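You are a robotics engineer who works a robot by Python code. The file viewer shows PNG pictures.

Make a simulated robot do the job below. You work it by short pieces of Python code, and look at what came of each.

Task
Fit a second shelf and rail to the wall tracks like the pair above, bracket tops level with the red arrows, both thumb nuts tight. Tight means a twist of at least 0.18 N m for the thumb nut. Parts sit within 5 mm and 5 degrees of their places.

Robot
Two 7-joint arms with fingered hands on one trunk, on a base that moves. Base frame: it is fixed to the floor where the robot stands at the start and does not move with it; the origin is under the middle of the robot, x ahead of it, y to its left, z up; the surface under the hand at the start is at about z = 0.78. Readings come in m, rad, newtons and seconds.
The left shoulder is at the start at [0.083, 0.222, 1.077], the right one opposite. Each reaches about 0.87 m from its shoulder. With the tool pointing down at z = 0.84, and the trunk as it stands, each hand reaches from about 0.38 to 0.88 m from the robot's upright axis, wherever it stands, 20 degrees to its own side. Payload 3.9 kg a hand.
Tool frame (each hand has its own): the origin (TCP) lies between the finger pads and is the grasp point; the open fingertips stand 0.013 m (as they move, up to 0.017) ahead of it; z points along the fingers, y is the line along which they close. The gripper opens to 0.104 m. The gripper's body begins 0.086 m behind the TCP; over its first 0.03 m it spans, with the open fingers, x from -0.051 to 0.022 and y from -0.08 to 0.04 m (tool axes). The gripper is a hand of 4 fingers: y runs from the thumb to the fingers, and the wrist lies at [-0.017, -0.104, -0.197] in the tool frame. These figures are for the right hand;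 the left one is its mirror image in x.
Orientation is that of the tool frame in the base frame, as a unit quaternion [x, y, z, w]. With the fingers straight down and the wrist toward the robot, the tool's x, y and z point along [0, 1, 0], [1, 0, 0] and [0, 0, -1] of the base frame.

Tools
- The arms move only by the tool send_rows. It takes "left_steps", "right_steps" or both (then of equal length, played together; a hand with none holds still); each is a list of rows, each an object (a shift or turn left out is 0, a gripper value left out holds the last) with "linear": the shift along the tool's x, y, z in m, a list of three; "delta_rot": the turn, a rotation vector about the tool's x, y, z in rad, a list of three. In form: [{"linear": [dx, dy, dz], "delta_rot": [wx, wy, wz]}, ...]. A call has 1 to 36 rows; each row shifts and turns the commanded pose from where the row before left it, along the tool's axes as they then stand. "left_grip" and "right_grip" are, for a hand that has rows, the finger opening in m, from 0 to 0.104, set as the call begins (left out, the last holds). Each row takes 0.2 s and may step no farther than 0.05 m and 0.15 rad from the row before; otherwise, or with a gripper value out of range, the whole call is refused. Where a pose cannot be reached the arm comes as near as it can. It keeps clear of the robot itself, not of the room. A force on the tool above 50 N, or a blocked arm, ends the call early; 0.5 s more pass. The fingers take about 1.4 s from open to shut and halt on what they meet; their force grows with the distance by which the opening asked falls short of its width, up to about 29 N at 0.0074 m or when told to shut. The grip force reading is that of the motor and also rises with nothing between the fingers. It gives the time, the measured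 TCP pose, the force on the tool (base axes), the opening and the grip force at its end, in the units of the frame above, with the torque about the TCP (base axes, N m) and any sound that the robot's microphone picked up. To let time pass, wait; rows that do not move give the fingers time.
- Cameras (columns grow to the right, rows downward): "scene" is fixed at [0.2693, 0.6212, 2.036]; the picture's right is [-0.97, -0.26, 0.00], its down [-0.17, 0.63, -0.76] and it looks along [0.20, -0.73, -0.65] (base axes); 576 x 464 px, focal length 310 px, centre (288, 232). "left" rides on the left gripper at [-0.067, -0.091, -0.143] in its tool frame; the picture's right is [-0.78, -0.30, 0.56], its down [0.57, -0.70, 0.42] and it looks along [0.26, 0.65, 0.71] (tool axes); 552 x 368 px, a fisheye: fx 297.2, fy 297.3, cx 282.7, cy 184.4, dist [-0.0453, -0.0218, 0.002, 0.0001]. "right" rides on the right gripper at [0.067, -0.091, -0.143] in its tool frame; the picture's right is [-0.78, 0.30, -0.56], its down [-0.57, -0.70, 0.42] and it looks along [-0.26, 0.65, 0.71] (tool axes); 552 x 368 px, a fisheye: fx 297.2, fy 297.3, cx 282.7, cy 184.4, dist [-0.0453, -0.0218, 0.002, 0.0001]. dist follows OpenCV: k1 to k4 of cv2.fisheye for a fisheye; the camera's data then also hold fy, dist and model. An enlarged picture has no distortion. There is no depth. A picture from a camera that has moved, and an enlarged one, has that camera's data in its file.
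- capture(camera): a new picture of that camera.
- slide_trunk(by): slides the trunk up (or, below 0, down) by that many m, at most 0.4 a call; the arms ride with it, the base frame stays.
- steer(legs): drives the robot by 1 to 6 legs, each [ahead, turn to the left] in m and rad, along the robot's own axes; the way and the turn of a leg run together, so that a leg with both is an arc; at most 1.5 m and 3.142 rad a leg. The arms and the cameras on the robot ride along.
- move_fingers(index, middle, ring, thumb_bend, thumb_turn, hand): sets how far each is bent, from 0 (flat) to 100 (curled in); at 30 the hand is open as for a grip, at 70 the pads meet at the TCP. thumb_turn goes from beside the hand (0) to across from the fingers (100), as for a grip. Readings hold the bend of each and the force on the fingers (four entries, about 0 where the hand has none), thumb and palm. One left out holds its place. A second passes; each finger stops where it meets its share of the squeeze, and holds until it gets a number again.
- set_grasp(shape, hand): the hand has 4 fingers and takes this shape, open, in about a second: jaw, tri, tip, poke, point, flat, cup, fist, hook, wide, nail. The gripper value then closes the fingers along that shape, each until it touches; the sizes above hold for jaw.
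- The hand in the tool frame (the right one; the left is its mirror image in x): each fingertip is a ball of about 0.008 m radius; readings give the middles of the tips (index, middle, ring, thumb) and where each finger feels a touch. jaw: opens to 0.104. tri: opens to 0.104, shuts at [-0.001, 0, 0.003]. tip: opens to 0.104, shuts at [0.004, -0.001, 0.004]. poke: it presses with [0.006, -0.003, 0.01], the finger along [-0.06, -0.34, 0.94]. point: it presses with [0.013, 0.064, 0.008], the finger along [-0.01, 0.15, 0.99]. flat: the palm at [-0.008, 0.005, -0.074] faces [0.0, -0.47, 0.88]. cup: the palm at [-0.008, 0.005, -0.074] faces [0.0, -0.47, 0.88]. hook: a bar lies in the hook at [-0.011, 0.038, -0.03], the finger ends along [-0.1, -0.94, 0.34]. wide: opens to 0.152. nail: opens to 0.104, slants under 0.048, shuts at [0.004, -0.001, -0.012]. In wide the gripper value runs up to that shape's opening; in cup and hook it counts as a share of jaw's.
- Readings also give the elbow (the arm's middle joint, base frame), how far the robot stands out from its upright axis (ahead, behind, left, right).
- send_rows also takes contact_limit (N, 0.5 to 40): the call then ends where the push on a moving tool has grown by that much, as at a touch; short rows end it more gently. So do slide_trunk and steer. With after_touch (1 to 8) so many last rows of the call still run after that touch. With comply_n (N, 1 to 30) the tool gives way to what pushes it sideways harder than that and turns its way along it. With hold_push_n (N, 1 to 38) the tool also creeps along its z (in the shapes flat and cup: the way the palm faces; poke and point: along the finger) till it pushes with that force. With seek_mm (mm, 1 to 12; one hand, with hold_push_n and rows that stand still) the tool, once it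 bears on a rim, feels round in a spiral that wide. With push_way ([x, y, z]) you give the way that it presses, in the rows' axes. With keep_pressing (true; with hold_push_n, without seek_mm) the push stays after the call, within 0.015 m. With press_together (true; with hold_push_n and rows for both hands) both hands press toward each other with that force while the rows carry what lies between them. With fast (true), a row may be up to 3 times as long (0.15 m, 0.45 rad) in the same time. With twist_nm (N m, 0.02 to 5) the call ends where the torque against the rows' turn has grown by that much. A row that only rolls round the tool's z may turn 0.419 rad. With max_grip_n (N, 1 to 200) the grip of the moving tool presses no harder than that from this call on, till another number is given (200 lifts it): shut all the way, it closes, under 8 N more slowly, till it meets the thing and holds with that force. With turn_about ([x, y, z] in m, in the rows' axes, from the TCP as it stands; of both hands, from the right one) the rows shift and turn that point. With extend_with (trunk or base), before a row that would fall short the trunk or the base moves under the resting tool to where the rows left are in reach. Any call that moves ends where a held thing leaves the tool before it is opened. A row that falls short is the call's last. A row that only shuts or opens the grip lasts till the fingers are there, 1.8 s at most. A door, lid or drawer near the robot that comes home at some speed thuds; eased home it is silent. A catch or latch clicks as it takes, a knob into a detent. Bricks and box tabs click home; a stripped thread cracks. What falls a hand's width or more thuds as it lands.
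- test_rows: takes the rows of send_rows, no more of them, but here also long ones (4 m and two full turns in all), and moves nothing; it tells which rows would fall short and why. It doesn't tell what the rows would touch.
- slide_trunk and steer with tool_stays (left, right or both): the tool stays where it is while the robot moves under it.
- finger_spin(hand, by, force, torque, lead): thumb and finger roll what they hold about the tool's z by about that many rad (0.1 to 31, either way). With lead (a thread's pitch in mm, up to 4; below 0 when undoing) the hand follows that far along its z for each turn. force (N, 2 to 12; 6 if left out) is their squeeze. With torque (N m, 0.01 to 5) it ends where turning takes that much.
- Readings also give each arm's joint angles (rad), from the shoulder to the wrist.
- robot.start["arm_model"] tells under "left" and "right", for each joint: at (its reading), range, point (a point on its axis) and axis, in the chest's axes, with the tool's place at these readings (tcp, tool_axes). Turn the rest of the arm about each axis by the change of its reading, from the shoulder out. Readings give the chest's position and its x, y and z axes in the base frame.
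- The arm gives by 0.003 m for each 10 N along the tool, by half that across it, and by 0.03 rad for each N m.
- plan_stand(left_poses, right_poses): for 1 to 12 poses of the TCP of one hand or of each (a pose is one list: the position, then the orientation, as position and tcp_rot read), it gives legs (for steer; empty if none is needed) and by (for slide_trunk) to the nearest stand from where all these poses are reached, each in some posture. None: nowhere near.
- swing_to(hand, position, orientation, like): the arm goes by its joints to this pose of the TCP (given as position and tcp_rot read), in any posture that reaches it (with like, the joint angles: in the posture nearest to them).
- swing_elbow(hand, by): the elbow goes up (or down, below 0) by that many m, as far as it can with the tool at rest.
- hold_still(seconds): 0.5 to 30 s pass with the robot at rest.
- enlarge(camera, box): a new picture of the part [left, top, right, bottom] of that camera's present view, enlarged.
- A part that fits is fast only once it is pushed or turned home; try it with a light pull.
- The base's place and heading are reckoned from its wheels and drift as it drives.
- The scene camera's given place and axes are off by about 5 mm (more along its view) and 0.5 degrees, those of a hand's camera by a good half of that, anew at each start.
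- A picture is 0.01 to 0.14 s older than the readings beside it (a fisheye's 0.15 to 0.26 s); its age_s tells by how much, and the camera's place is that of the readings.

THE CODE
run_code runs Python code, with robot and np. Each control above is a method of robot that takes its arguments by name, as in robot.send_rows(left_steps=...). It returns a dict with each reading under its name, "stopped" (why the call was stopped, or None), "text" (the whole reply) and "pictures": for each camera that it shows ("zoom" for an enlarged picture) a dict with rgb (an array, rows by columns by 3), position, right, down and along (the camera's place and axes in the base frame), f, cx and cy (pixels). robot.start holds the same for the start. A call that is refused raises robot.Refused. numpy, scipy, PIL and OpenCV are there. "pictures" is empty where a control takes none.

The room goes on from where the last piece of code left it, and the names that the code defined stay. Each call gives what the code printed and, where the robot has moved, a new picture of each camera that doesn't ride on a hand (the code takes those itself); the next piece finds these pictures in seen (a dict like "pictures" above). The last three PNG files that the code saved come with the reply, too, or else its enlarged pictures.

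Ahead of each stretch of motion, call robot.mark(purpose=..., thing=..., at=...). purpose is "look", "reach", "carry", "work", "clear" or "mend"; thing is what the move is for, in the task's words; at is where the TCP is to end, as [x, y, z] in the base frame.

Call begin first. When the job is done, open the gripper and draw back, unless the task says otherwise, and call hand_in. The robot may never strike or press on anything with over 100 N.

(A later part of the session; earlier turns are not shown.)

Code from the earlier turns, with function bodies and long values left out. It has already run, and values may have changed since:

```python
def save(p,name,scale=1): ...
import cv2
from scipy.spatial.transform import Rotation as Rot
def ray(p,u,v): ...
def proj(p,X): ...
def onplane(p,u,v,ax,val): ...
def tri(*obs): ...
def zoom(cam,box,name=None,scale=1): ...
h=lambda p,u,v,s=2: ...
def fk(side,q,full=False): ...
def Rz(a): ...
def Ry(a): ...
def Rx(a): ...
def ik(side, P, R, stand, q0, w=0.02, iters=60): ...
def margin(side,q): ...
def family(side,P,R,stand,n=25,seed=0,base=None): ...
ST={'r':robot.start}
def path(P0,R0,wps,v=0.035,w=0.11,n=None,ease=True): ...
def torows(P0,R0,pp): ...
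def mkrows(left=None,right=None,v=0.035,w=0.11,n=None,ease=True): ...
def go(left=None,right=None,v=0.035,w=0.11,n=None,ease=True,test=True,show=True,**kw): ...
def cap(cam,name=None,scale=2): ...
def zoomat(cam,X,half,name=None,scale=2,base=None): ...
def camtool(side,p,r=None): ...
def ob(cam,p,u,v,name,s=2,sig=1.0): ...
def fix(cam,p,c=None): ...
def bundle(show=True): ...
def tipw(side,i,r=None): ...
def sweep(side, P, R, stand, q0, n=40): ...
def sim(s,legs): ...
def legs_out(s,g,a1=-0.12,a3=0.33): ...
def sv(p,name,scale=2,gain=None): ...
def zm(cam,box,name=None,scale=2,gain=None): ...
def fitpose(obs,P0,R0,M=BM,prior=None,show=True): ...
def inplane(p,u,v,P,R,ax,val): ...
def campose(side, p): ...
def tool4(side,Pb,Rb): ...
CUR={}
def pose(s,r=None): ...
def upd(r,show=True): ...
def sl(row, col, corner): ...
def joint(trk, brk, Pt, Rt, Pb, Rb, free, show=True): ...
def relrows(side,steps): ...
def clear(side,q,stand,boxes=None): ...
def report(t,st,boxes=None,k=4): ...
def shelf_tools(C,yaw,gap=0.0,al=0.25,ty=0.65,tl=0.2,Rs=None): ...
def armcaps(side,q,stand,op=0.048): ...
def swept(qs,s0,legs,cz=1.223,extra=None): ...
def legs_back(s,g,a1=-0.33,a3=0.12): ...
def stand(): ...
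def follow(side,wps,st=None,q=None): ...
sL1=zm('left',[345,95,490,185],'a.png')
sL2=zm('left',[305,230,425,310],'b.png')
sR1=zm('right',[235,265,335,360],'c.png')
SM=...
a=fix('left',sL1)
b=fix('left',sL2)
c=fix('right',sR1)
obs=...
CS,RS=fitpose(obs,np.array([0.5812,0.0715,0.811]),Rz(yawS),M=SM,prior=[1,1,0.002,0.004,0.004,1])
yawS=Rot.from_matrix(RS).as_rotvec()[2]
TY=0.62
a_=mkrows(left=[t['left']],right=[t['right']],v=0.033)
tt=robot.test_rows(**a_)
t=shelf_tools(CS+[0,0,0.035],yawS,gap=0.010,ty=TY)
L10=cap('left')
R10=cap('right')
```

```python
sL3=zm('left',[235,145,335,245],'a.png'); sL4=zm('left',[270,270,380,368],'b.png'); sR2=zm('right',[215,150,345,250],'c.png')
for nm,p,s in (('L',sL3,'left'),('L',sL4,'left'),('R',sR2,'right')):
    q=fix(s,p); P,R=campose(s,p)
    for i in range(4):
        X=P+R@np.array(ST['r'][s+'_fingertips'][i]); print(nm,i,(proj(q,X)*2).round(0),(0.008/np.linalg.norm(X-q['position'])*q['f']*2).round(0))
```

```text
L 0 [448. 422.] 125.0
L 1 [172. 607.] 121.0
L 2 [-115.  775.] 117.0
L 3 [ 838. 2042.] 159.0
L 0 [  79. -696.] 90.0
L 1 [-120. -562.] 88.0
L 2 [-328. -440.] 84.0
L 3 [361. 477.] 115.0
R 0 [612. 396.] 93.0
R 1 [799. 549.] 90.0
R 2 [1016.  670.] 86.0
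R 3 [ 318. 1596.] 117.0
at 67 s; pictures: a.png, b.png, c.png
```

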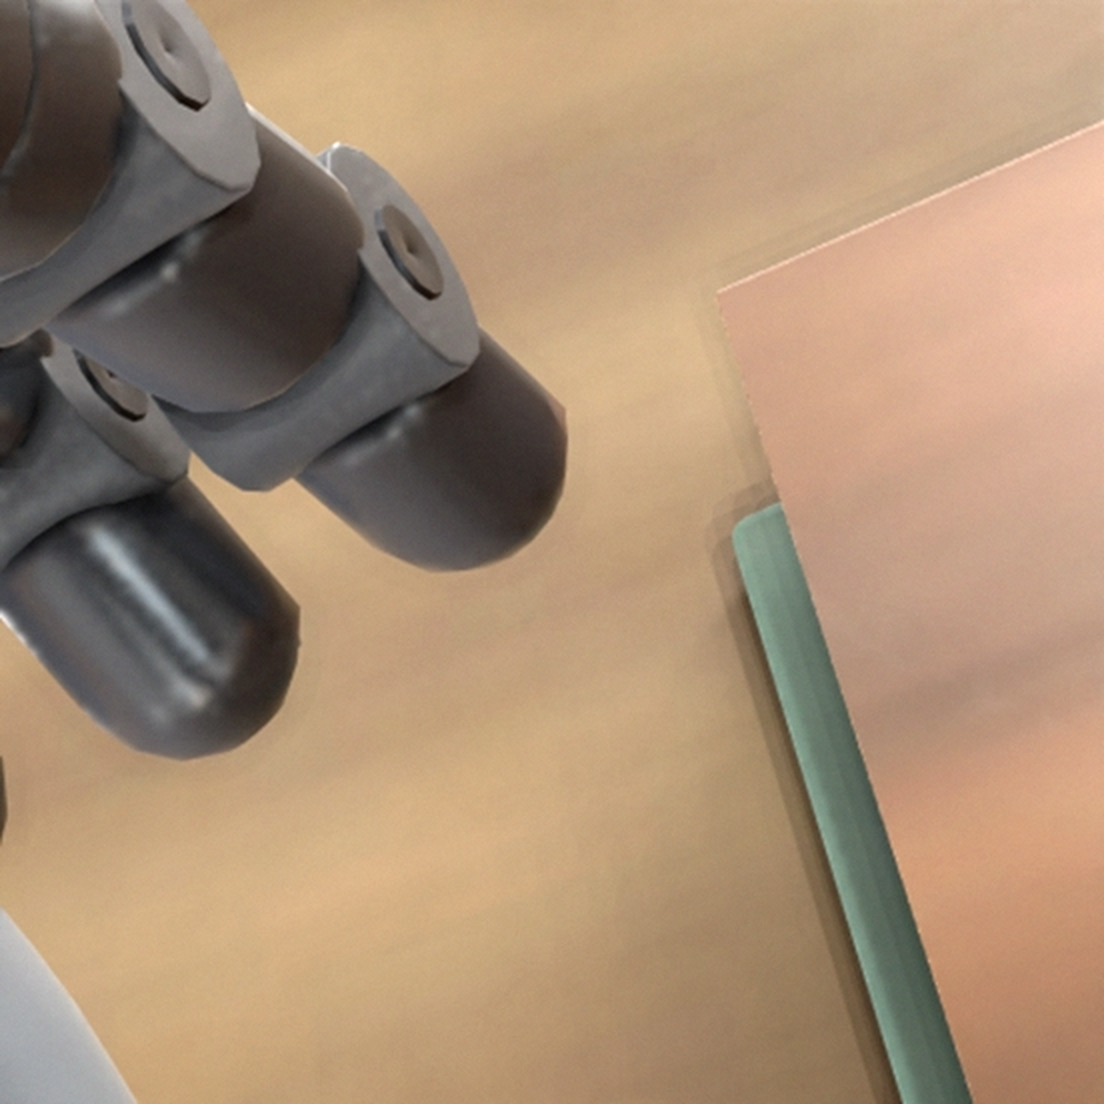

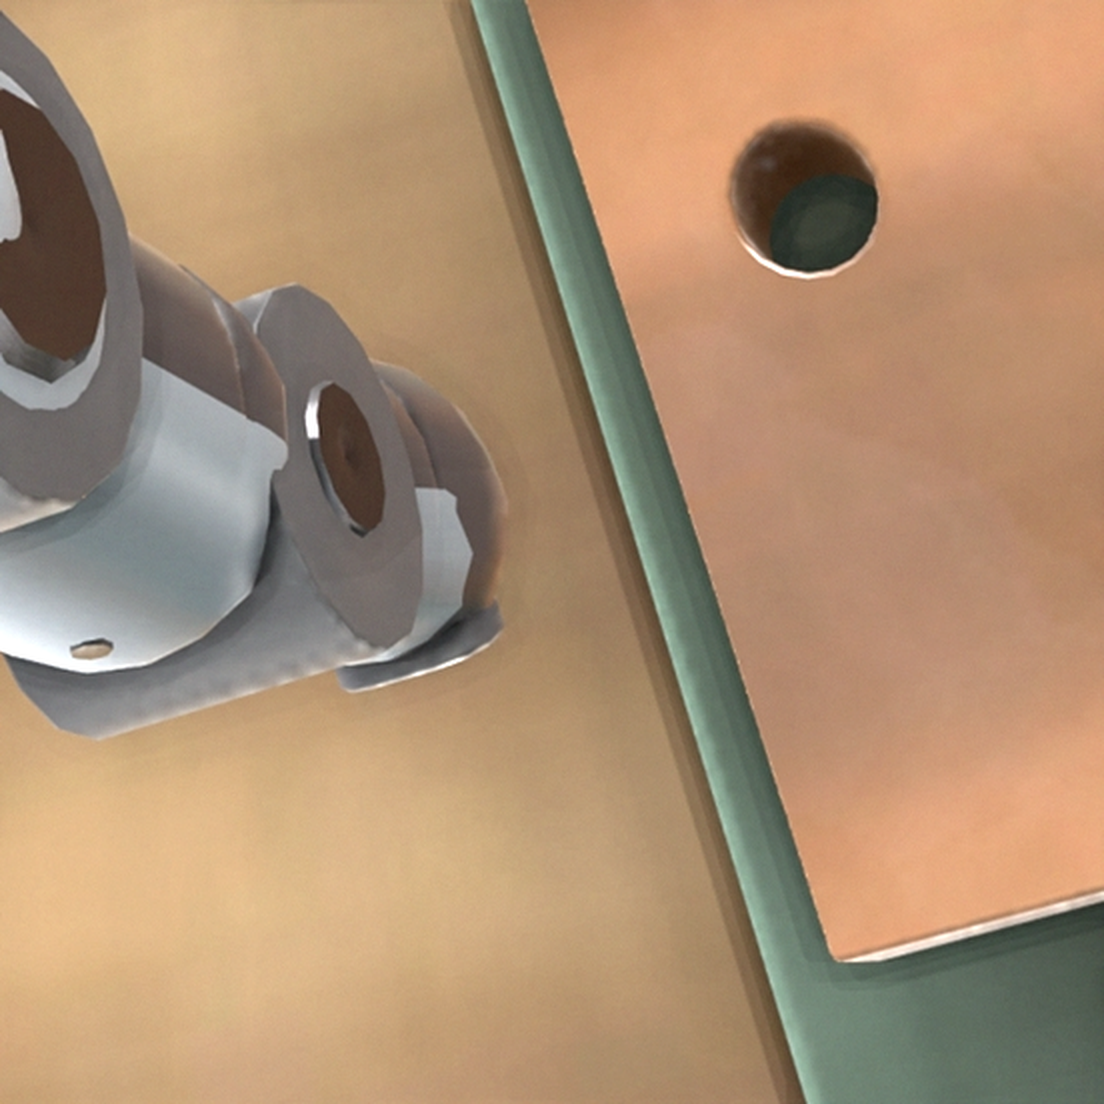

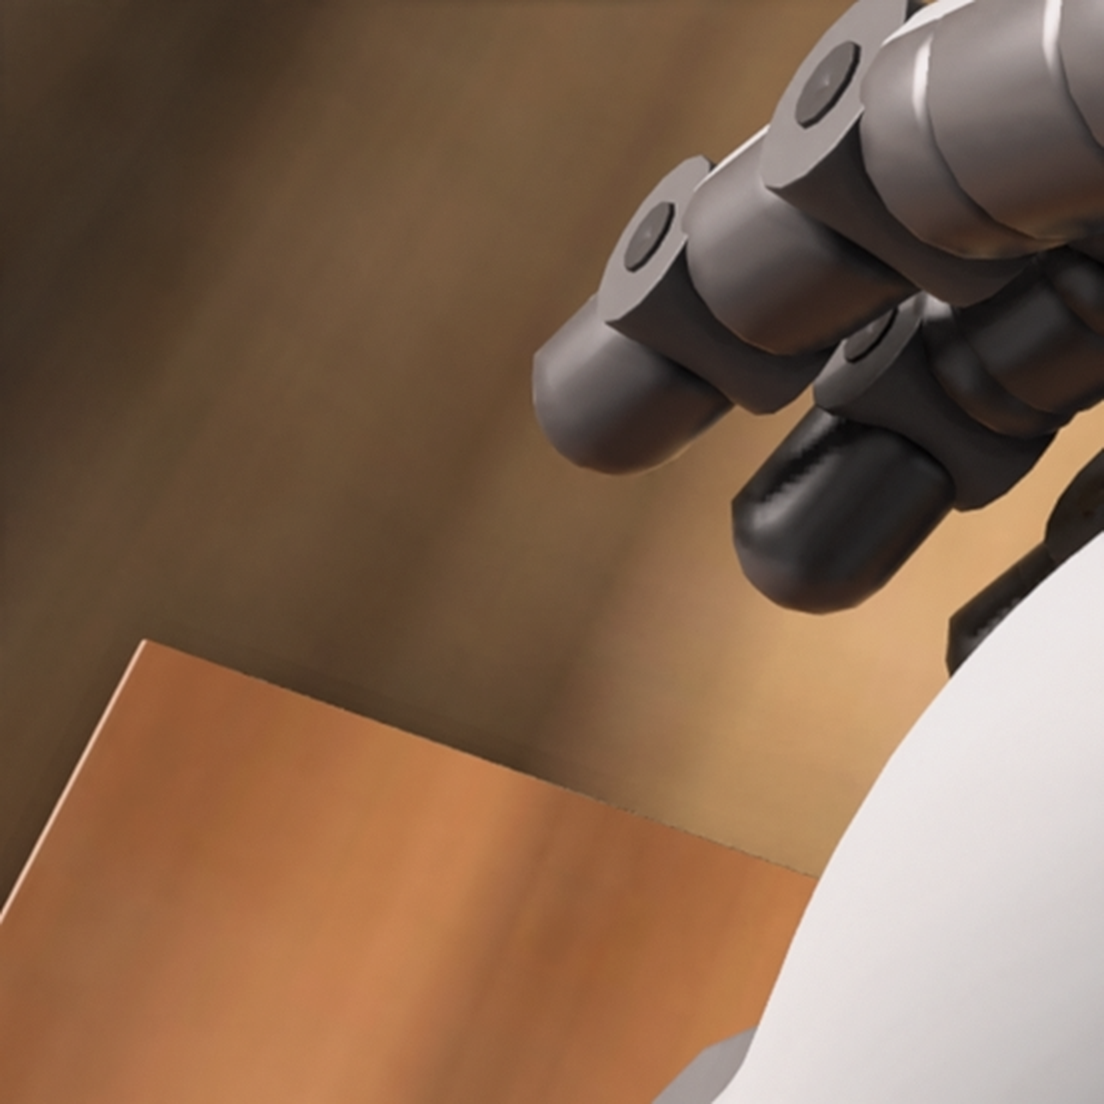

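```python
a2=fix('left',sL3); b2=fix('left',sL4); c2=fix('right',sR2)
print('hole dia',np.linalg.norm(onplane(*h(b2,729,190),2,0.819)-onplane(*h(b2,881,205),2,0.819)))
obs2=[(*h(a2,717,291),'BL'),(*h(b2,832,963),'FL'),(*h(b2,805,198),'hL'),(*h(c2,144,638),'BR')]
CS,RS=fitpose(obs+obs2*2,CS,Rz(yawS),M=SM,prior=[1,1,0.002,0.004,0.004,1]); print(CS,Rot.from_matrix(RS).as_rotvec())
yawS=Rot.from_matrix(RS).as_rotvec()[2]
print(inplane(*h(b2,805,198),CS,RS,2,0.008),inplane(*h(b2,832,963),CS,RS,2,0.008),inplane(*h(a2,717,291),CS,RS,2,0.008))
t1=shelf_tools(CS+[0,0,0.012],yawS,gap=0.008,ty=TY); t2=shelf_tools(CS,yawS,gap=0.003,ty=TY)
print(t2['wR'],t2['wL'])
robot.mark(purpose='reach',thing='shelf',at=t2['right'][0].tolist())
CUR['left']=campose('left',sL3); CUR['right']=campose('right',sR2)
r=go(left=[t1['left'],t2['left']],right=[t1['right'],t2['right']],v=0.01,contact_limit=4)
for s in ('left','right'): print(s,[(RS.T@(tipw(s,i)-CS)).round(4).tolist() for i in range(4)])
```

```text
hole dia 0.010668787778457117
res mm [0.88 0.86 1.09 0.59 0.65 1.15 1.59 1.23 0.86 0.52 0.72 1.81 0.86 0.52 0.72 1.81] sd [0.0001 0.0001 0.0002 0.0013 0.0022 0.0006]
[0.5831 0.0761 0.813 ] [-0.005   0.0083  0.0461]
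[-0.0326  0.1707  0.008 ] [-0.0749  0.1855  0.008 ] [0.0745 0.1857 0.008 ]
[[ 0.0249 -0.1967  0.0144]
 [ 0.007  -0.196   0.0015]
 [-0.0139 -0.1954 -0.0081]
 [ 0.0067 -0.1038  0.0338]] [[ 0.0483  0.196  -0.001 ]
 [ 0.0469  0.2175 -0.0057]
 [ 0.0443  0.2404 -0.0063]
 [-0.0483  0.196  -0.001 ]]
stopped: None | clock 68.5 | base [0.0109, 0.0086, -0.013] chest [0.0128, 0.0104, 1.2223]
  left [0.5718, 0.2781, 0.8127] [0.645, 0.758, -0.064, 0.076] F [0.3, 0.1, 0.0] T [-0.04, 0.03, -0.02] open 0.0799 gf 0.0 ff [0.1, 0.0, 0.0, 0.1, 0.0, 0.0]
     q [0.035, 0.717, -0.382, 1.873, 0.368, -0.983, 0.822] elbow [0.1237, 0.4124, 0.9975]
  right [0.5994, -0.0723, 0.8349] [0.945, 0.026, 0.295, -0.138] F [0.4, -0.1, 0.2] T [0.0, 0.0, 0.0] open 0.0799 gf 0.1 ff [0.1, 0.0, 0.1, 0.0, 0.0, 0.0]
     q [1.225, 0.66, -1.525, 1.555, -2.454, 1.41, -0.08] elbow [0.3615, -0.3106, 1.1702]
  extra: ["left joints allow a turn about the tool's z of: [3.665, -3.142]", "right joints allow a turn about the tool's z of: [6.283, -1.222]"]
left [[0.0464, 0.1962, -0.0011], [0.0441, 0.2184, -0.0044], [0.0417, 0.2413, -0.0057], [-0.0505, 0.1959, -0.0026]]
right [[0.0249, -0.1957, 0.0126], [0.0071, -0.193, -0.0003], [-0.0138, -0.1929, -0.0109], [0.0065, -0.1013, 0.0314]]
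at 69 s; pictures: scene
```

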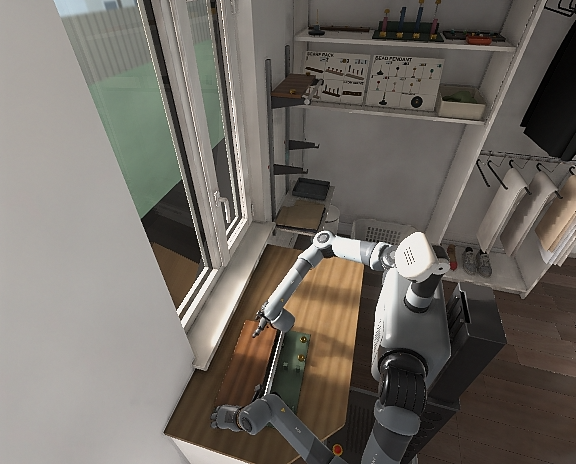

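```python
P,R=pose('right'); mid=(R.T@(CS-P)).tolist(); print(mid)
robot.mark(purpose='reach',thing='shelf',at=P.tolist())
r=upd(robot.send_rows(left_steps=[{}]*5,right_steps=[{}]*5,hold_push_n=14,press_together=True,turn_about=mid))
for s in ('left','right'): print(s,[(RS.T@(tipw(s,i)-CS)).round(4).tolist() for i in range(4)],r[s+'_fingertips'])
print([ (k,v) for k,v in r.items() if 'touch' in k])
sL5=zm('left',[235,145,365,368],'a.png'); sR3=zm('right',[195,120,345,250],'b.png')
```

```text
[-0.030588109916724785, -0.13933908633768882, 0.04924161288989651]
stopped: None | clock 70.0 | base [0.0109, 0.0086, -0.013] chest [0.0115, 0.0107, 1.2245]
  left [0.5725, 0.2718, 0.8133] [0.642, 0.761, -0.061, 0.07] F [-1.0, 15.2, 1.1] T [0.03, 0.12, 0.04] open 0.0816 gf 0.0 ff [8.3, 0.0, 0.1, 0.0, 7.2, 0.1]
     q [0.049, 0.698, -0.394, 1.873, 0.335, -1.007, 0.84] elbow [0.1263, 0.4066, 0.9946]
  right [0.5981, -0.0663, 0.8363] [0.947, 0.026, 0.293, -0.129] F [-0.1, -13.4, 2.2] T [-0.39, 0.03, 0.15] open 0.0815 gf 0.2 ff [0.0, 6.6, 7.0, 0.0, 0.1, 0.0]
     q [1.23, 0.628, -1.525, 1.532, -2.454, 1.435, -0.079] elbow [0.3631, -0.3026, 1.1702]
  extra: ["left joints allow a turn about the tool's z of: [3.665, -3.142]", "right joints allow a turn about the tool's z of: [4.014, -1.222]"]
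left [[0.0476, 0.1902, -0.0011], [0.0444, 0.2125, -0.0039], [0.0418, 0.2354, -0.0049], [-0.0493, 0.1926, -0.0021]] [[-0.0111, 0.0481, 0.0047], [0.0116, 0.0476, 0.0033], [0.0344, 0.0478, 0.0001], [0.003, -0.0478, 0.0025]]
right [[0.0236, -0.1898, 0.0148], [0.0046, -0.1916, 0.0019], [-0.0158, -0.1918, -0.0085], [0.0058, -0.0951, 0.032]] [[0.0113, 0.0484, 0.0038], [-0.0115, 0.0516, 0.0028], [-0.0342, 0.0525, -0.0006], [0.0001, -0.0489, 0.0026]]
[('left_touch', [[-0.0158, 0.0479, 0.0072], None, None, [-0.0044, -0.049, 0.0044]]), ('right_touch', [None, [-0.0121, 0.0466, 0.0041], [-0.0332, 0.0468, 0.0006], None])]
at 70 s; pictures: scene, a.png, b.png
```

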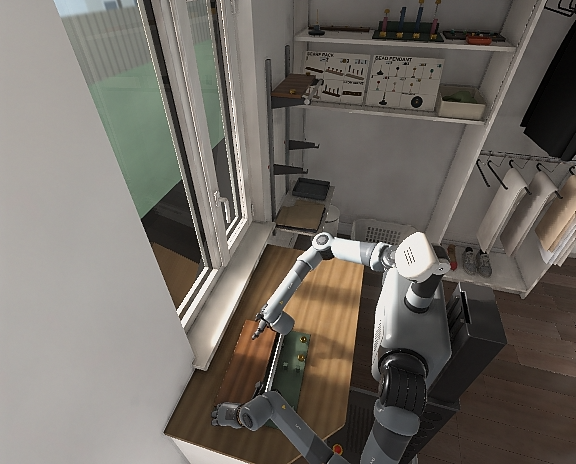

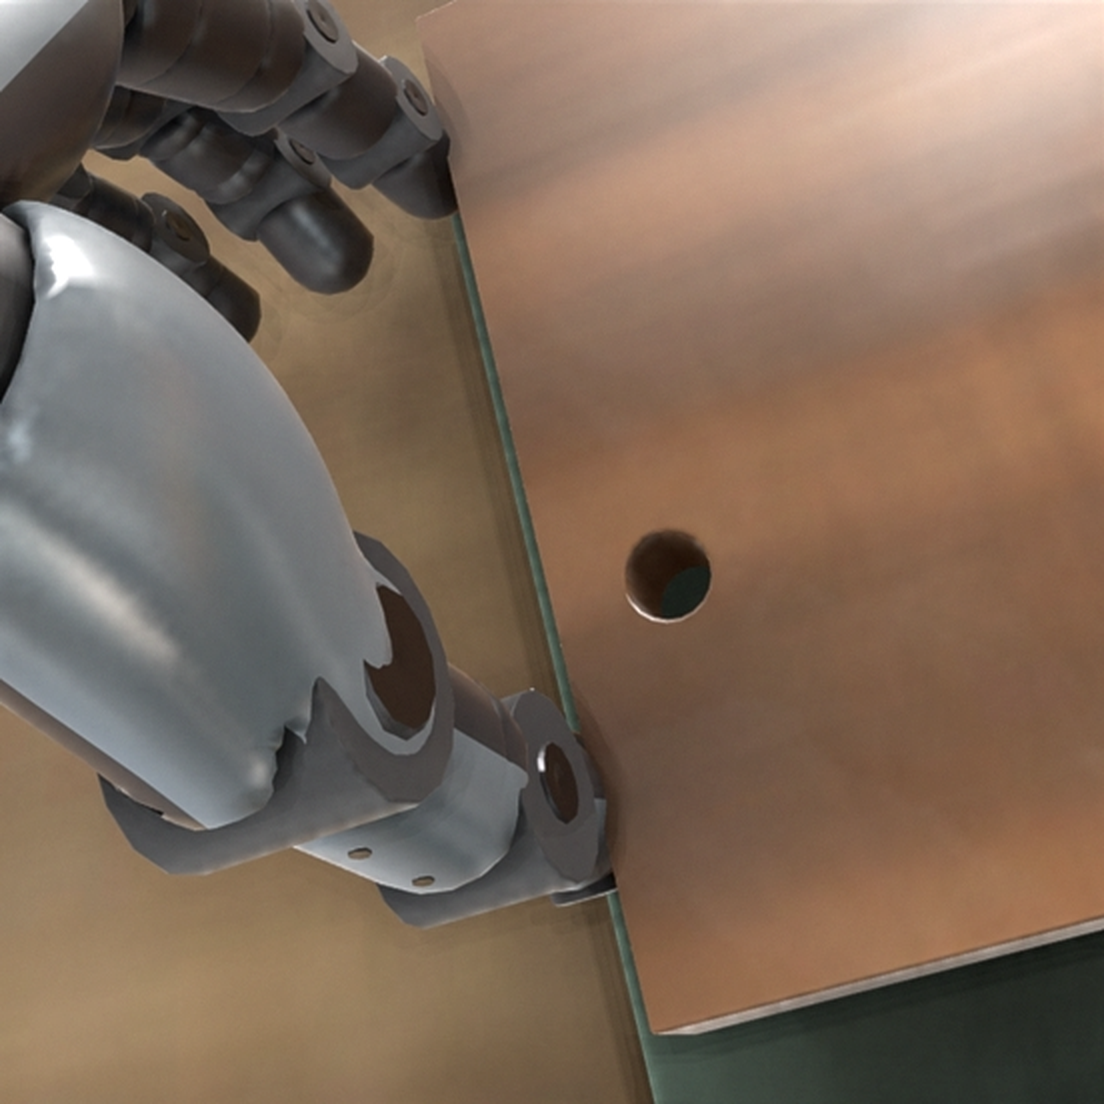

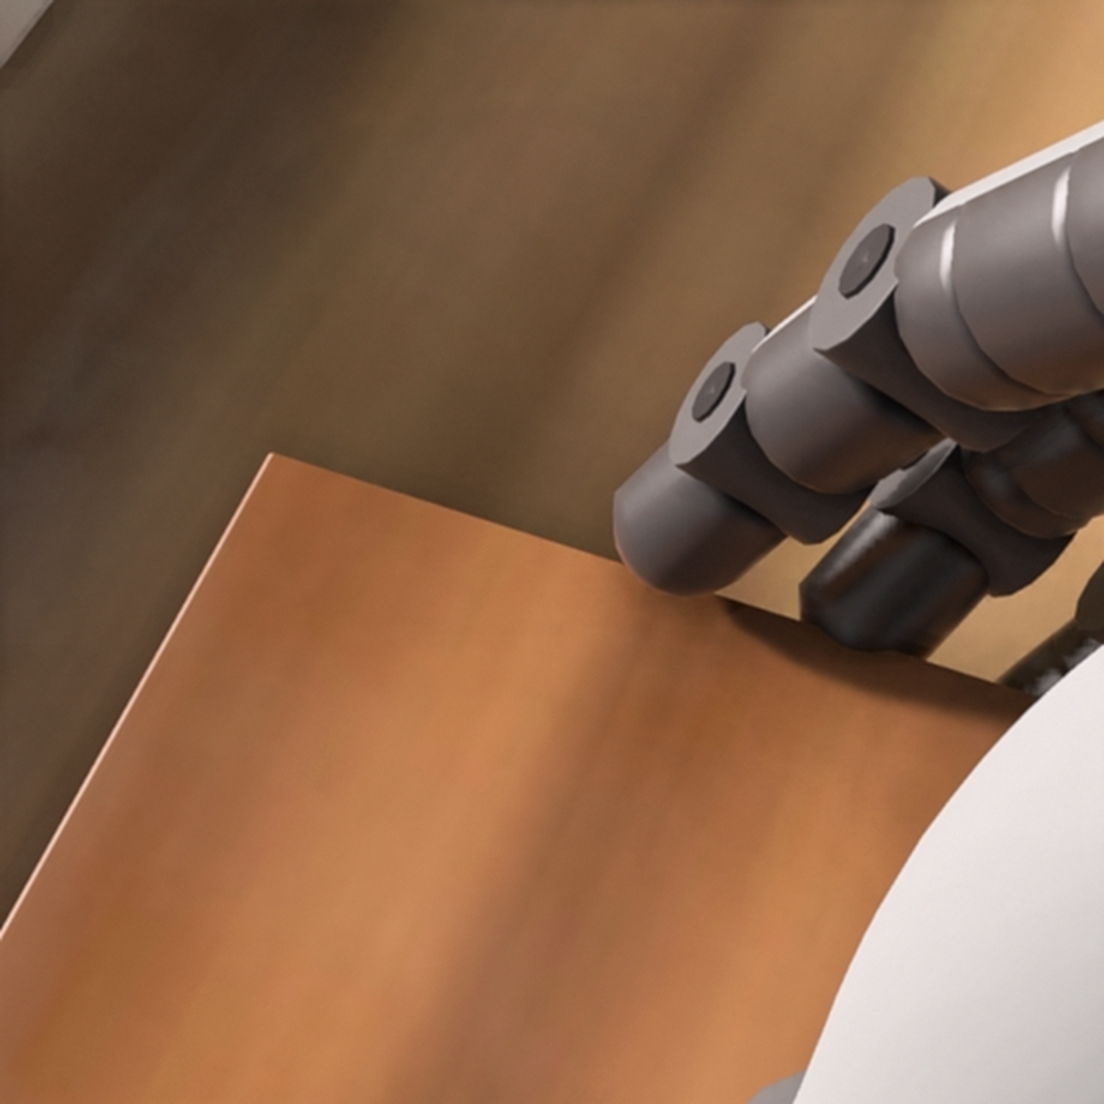

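```python
st=[[0,0,0.003],[0,0,0.005],[0,0,0.008],[0,0,0.008],[0,0,0.006],[0,0,0],[0,0,0]]
P,R=pose('right'); mid=(R.T@(CS-P)).tolist()
robot.mark(purpose='carry',thing='shelf',at=(P+[0,0,0.03]).tolist())
r=upd(robot.send_rows(left_steps=relrows('left',st),right_steps=relrows('right',st),hold_push_n=16,press_together=True,turn_about=mid))
print(r['left_touch'],r['right_touch'])
sL6=zm('left',[235,145,365,368],'a.png'); sR4=zm('right',[195,120,345,250],'b.png')
```

```text
stopped: None | clock 71.9 | base [0.0109, 0.0086, -0.013] chest [0.0124, 0.0102, 1.2227]
  left [0.5725, 0.273, 0.8412] [0.638, 0.765, -0.059, 0.07] F [0.6, 16.9, -2.1] T [0.09, 0.0, 0.41] open 0.0775 gf 1.1 ff [12.2, 0.1, 0.1, 0.0, 4.9, 0.1]
     q [0.056, 0.723, -0.365, 1.941, 0.361, -1.084, 0.852] elbow [0.132, 0.4143, 0.9988]
  right [0.599, -0.0667, 0.8626] [0.947, 0.025, 0.294, -0.129] F [-0.2, -16.9, -2.8] T [-0.35, -0.04, 0.17] open 0.0794 gf 0.1 ff [0.0, 8.7, 8.6, 0.0, 0.0, 0.1]
     q [1.267, 0.674, -1.504, 1.597, -2.414, 1.473, -0.093] elbow [0.3664, -0.3114, 1.1796]
  extra: ["left joints allow a turn about the tool's z of: [3.665, -1.92]", "right joints allow a turn about the tool's z of: [4.014, -1.396]"]
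[[-0.0161, 0.0489, 0.0073], None, None, [-0.0015, -0.0476, 0.0044]] [None, [-0.0104, 0.0425, 0.0056], [-0.0339, 0.043, 0.0007], None]
at 72 s; pictures: scene, a.png, b.png
```

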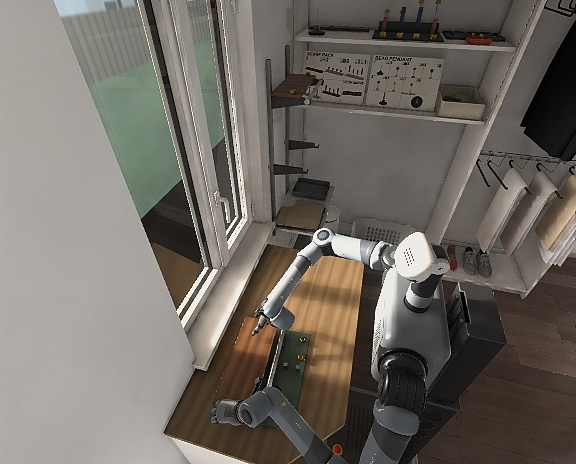

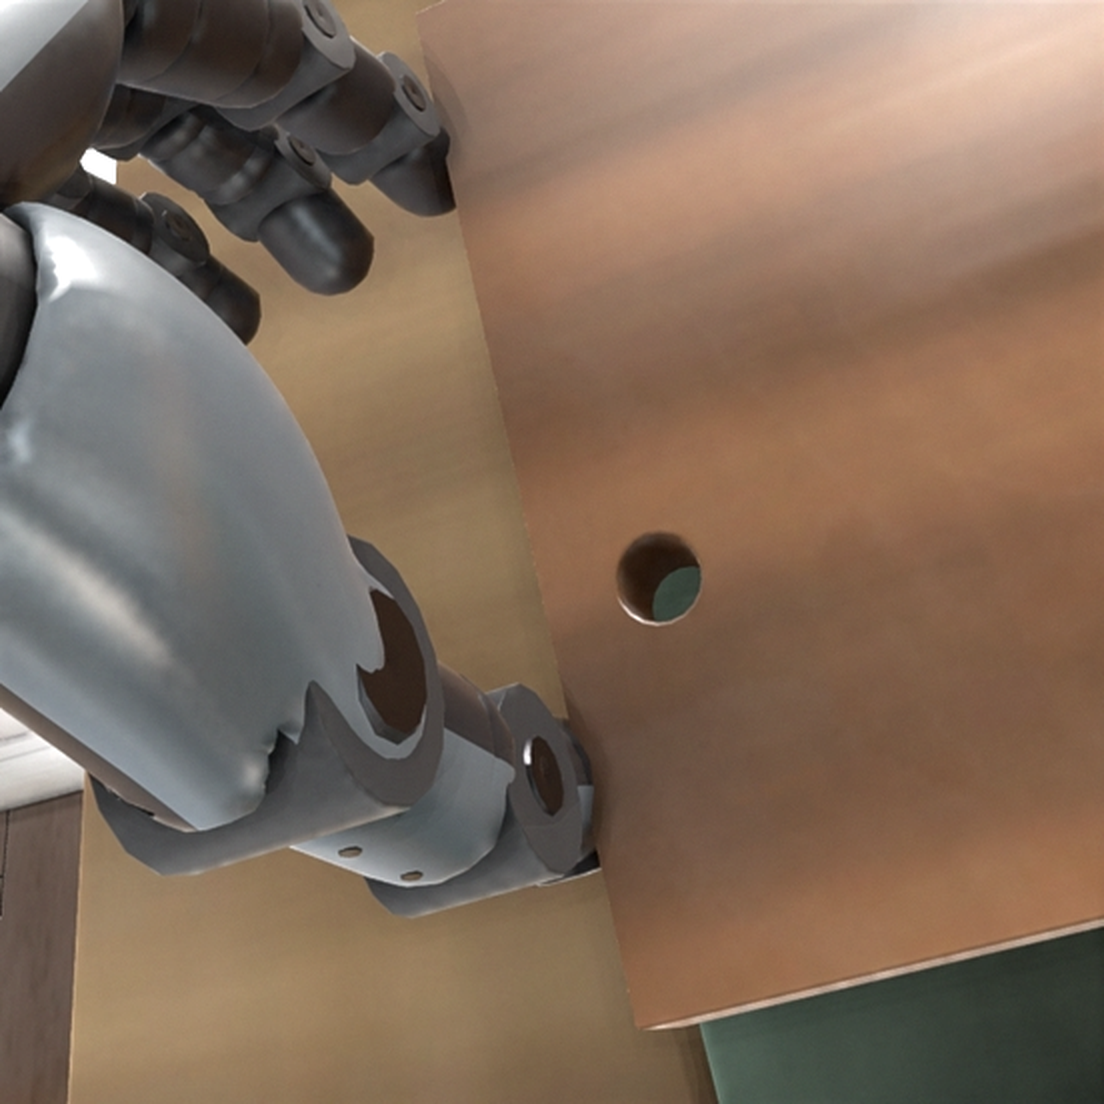

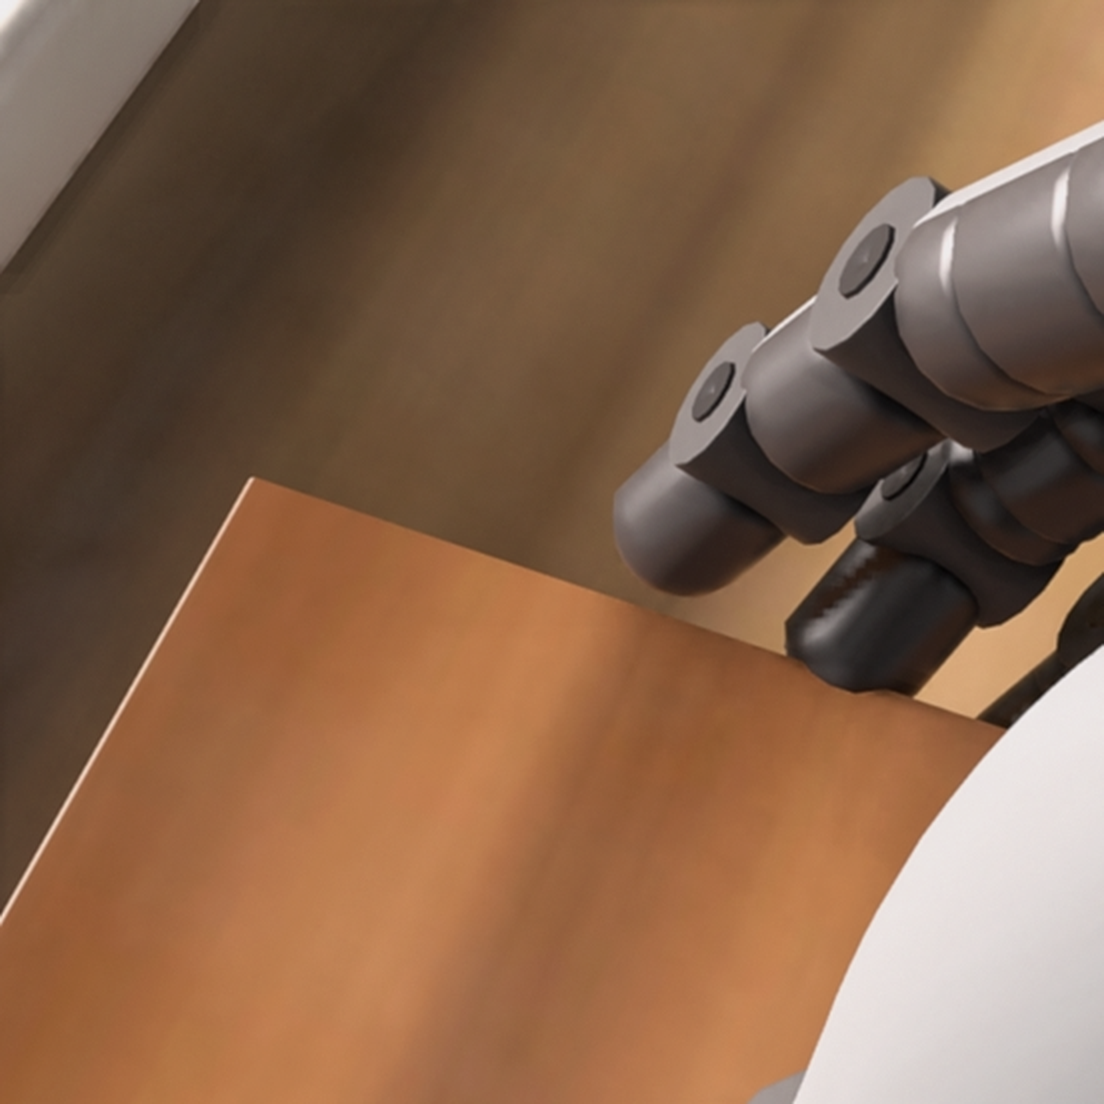

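```python
r=ST['r']; print(r['left_fingertips'],r['left_bend'],r['right_fingertips'],r['right_bend'])
def shelf_fit(obs,C0,R0,show=True):
    C,R=fitpose(obs,C0,R0,M=SM,show=show); print('shelf',C,Rot.from_matrix(R).as_rotvec()); return C,R
a=fix('left',sL6); c=fix('right',sR4)
sR5=zm('right',[350,240,440,340],'a.png'); sL7=zm('left',[440,0,552,140],'b.png'); sS2=zm('scene',[205,280,325,430],'c.png')
obs=[(*h(a,415,14),'BL'),(*h(a,637,1027),'FL'),(*h(a,659,579),'hL'),(*h(c,251,478),'BR')]
C1,R1_=shelf_fit(obs,CS+[0,0,0.028],RS)
for s in ('left','right'): print(s,[(R1_.T@(tipw(s,i)-C1)).round(4).tolist() for i in range(4)])
```

```text
[[-0.0111, 0.0481, 0.0047], [0.0104, 0.0466, 0.0035], [0.0344, 0.0478, 0.0001], [0.0042, -0.0452, 0.0034]] [39.0, 40.0, 39.0, 41.0, 100.0] [[0.0113, 0.0484, 0.0038], [-0.0105, 0.0469, 0.0033], [-0.0342, 0.0473, 0.0002], [0.0001, -0.0489, 0.0026]] [39.0, 40.0, 40.0, 40.0, 98.0]
res mm [0.28 0.16 0.25 0.11] sd [0.0002 0.0003 0.0007 0.0029 0.0095 0.0017]
shelf [0.5835 0.0778 0.8376] [-0.0118 -0.0265  0.0326]
left [[0.0448, 0.1909, 0.0021], [0.0401, 0.2118, -0.0002], [0.0377, 0.2359, -0.0009], [-0.0498, 0.1922, 0.0032]]
right [[0.0271, -0.1918, 0.0142], [0.0084, -0.1891, 0.0032], [-0.0131, -0.1888, -0.0072], [0.0088, -0.0974, 0.0328]]
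at 72 s; pictures: a.png, b.png, c.png
```

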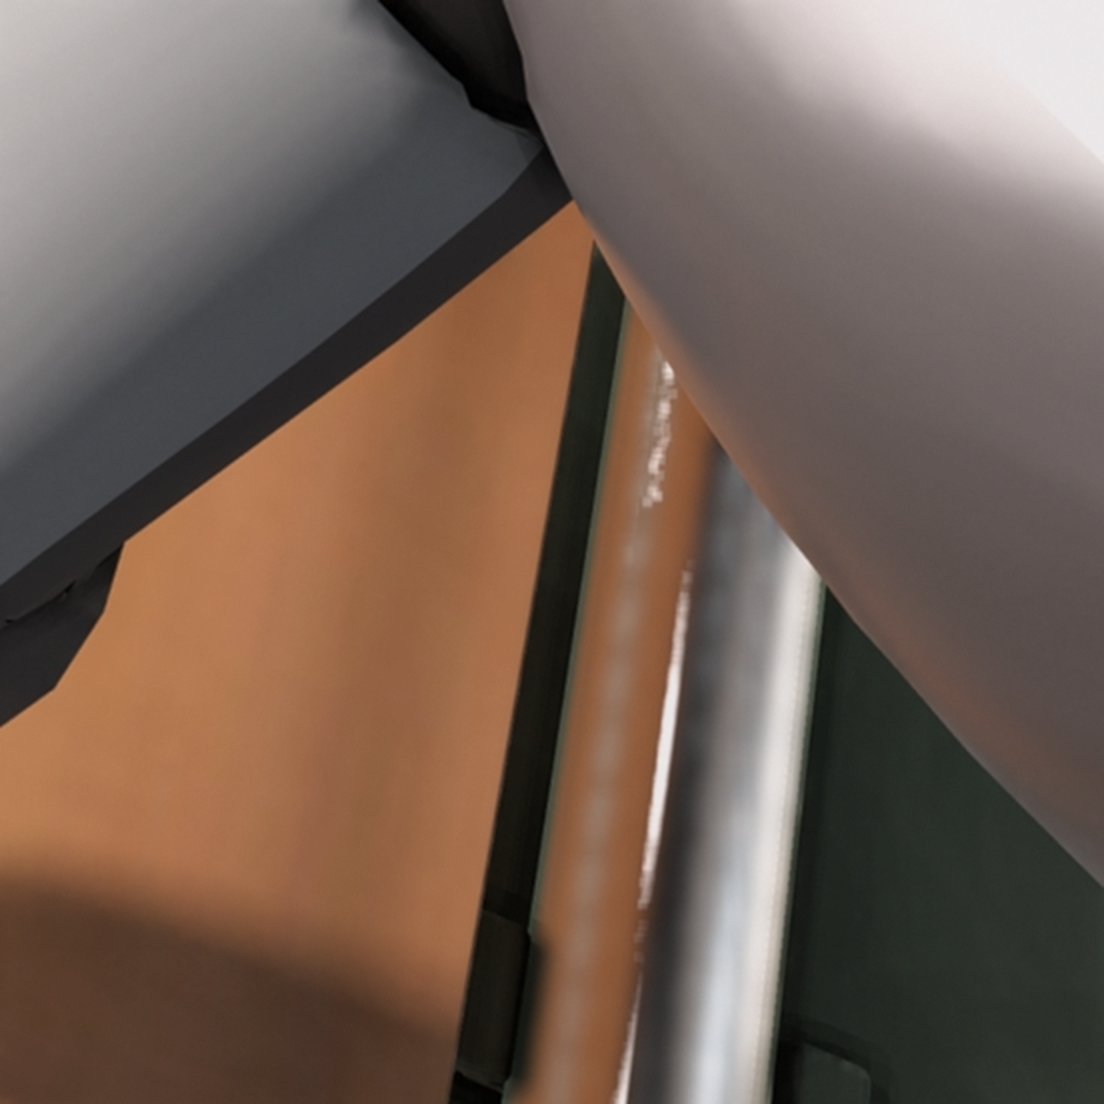

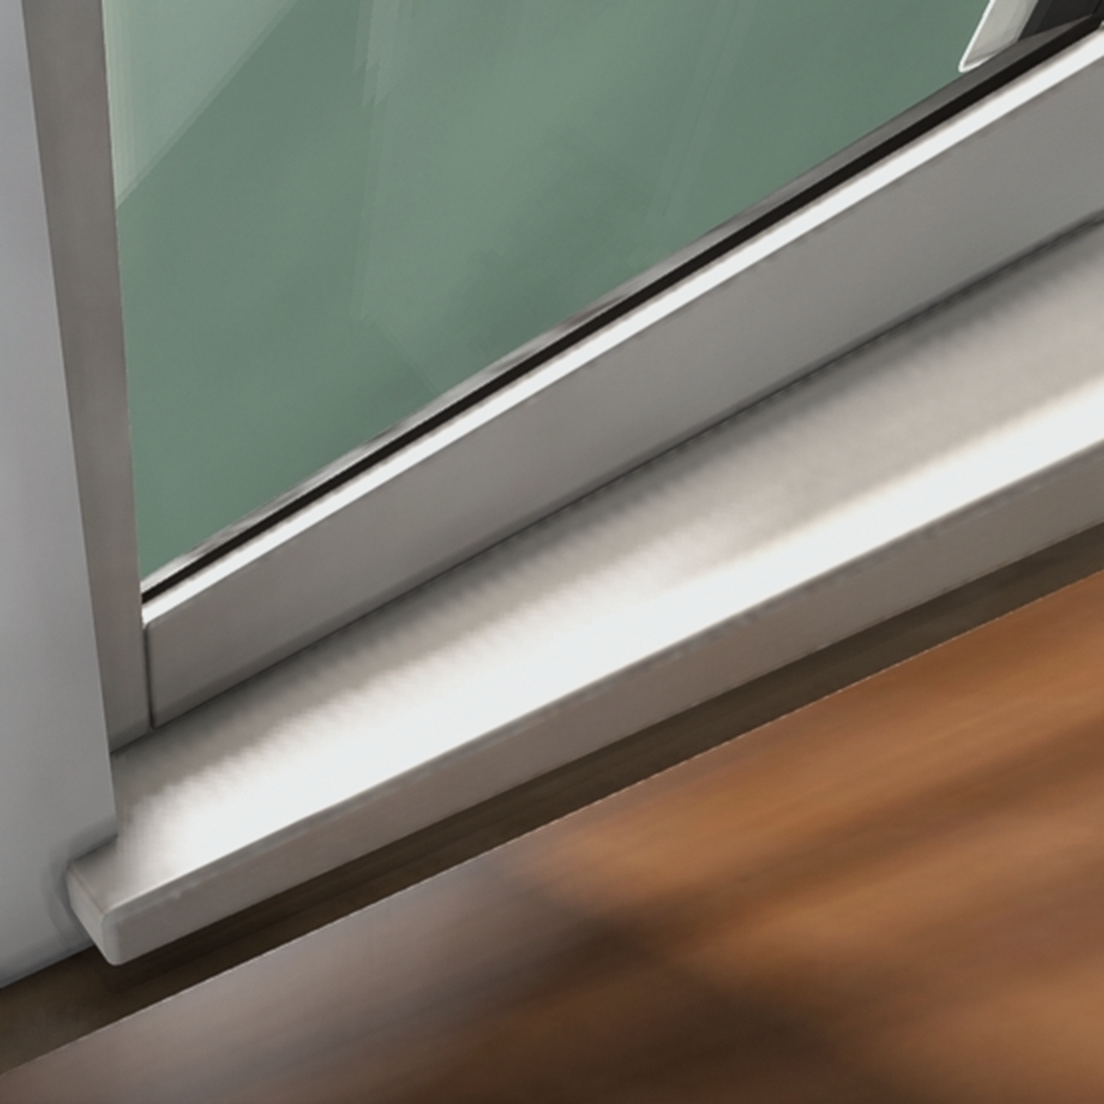

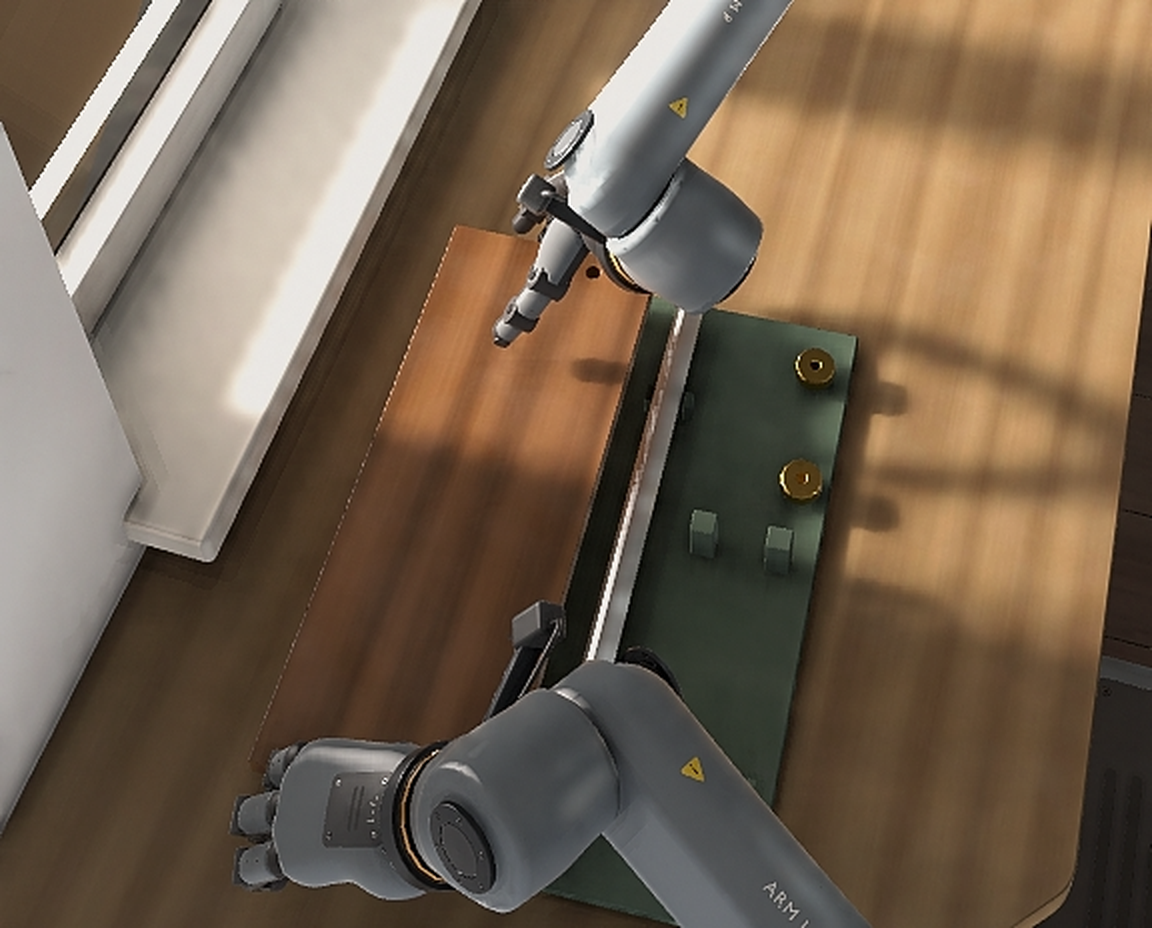

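```python
r=upd(robot.hold_still(seconds=2)); print(r['left_fingertips'],r['right_fingertips'],r['left_touch'],r['right_touch'])
sL8=zm('left',[235,145,365,368],'a.png'); sR6=zm('right',[195,120,345,250],'b.png')
def shift(p,q,u,v,w=18):
    u=int(u/2); v=int(v/2); A=cv2.cvtColor(p['rgb'],cv2.COLOR_RGB2GRAY).astype(np.float32); B=cv2.cvtColor(q['rgb'],cv2.COLOR_RGB2GRAY).astype(np.float32)
    A=cv2.resize(A,None,fx=4,fy=4,interpolation=cv2.INTER_CUBIC); B=cv2.resize(B,None,fx=4,fy=4,interpolation=cv2.INTER_CUBIC); u*=4; v*=4; w*=4; m=60
    T=A[max(0,v-w):v+w,max(0,u-w):u+w]; y0=max(0,v-w-m); x0=max(0,u-w-m); S=B[y0:v+w+m,x0:u+w+m]
    res=cv2.matchTemplate(S,T,cv2.TM_CCOEFF_NORMED); _,mx,_,loc=cv2.minMaxLoc(res)
    return ((x0+loc[0]-max(0,u-w))/2,(y0+loc[1]-max(0,v-w))/2,round(mx,2))
print(shift(sL6,sL8,659,579,30),shift(sL6,sL8,637,1027),shift(sR4,sR6,251,478))
```

```text
stopped: None | clock 73.9 | base [0.0109, 0.0086, -0.013] chest [0.0125, 0.0101, 1.2227]
  left [0.573, 0.2718, 0.8415] [0.638, 0.765, -0.059, 0.07] F [1.4, 16.0, -3.0] T [0.11, 0.04, 0.46] open 0.0775 gf 0.3 ff [12.0, 0.0, 0.0, 0.0, 4.2, 0.0]
     q [0.058, 0.721, -0.365, 1.941, 0.361, -1.086, 0.852] elbow [0.1312, 0.4138, 1.0028]
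  right [0.5993, -0.0672, 0.8626] [0.947, 0.025, 0.294, -0.13] F [-0.8, -14.7, -2.8] T [-0.31, -0.04, 0.16] open 0.0797 gf 0.0 ff [0.0, 7.8, 8.5, 0.0, 0.0, 0.0]
     q [1.265, 0.674, -1.504, 1.593, -2.414, 1.47, -0.094] elbow [0.3664, -0.3114, 1.1796]
[[-0.0111, 0.0481, 0.0047], [0.0104, 0.0466, 0.0035], [0.0344, 0.0478, 0.0001], [0.0042, -0.0452, 0.0034]] [[0.0113, 0.0484, 0.0038], [-0.0112, 0.0483, 0.0032], [-0.0335, 0.0482, 0.0005], [0.0001, -0.0489, 0.0026]] [[-0.0163, 0.0492, 0.007], None, None, [-0.0016, -0.0466, 0.0042]] [None, [-0.0109, 0.0426, 0.0048], [-0.0341, 0.0434, 0.001], None]
(1.0, 0.0, 1.0) (0.5, 0.0, 0.99) (0.0, 0.0, 1.0)
at 74 s; pictures: scene, a.png, b.png
```

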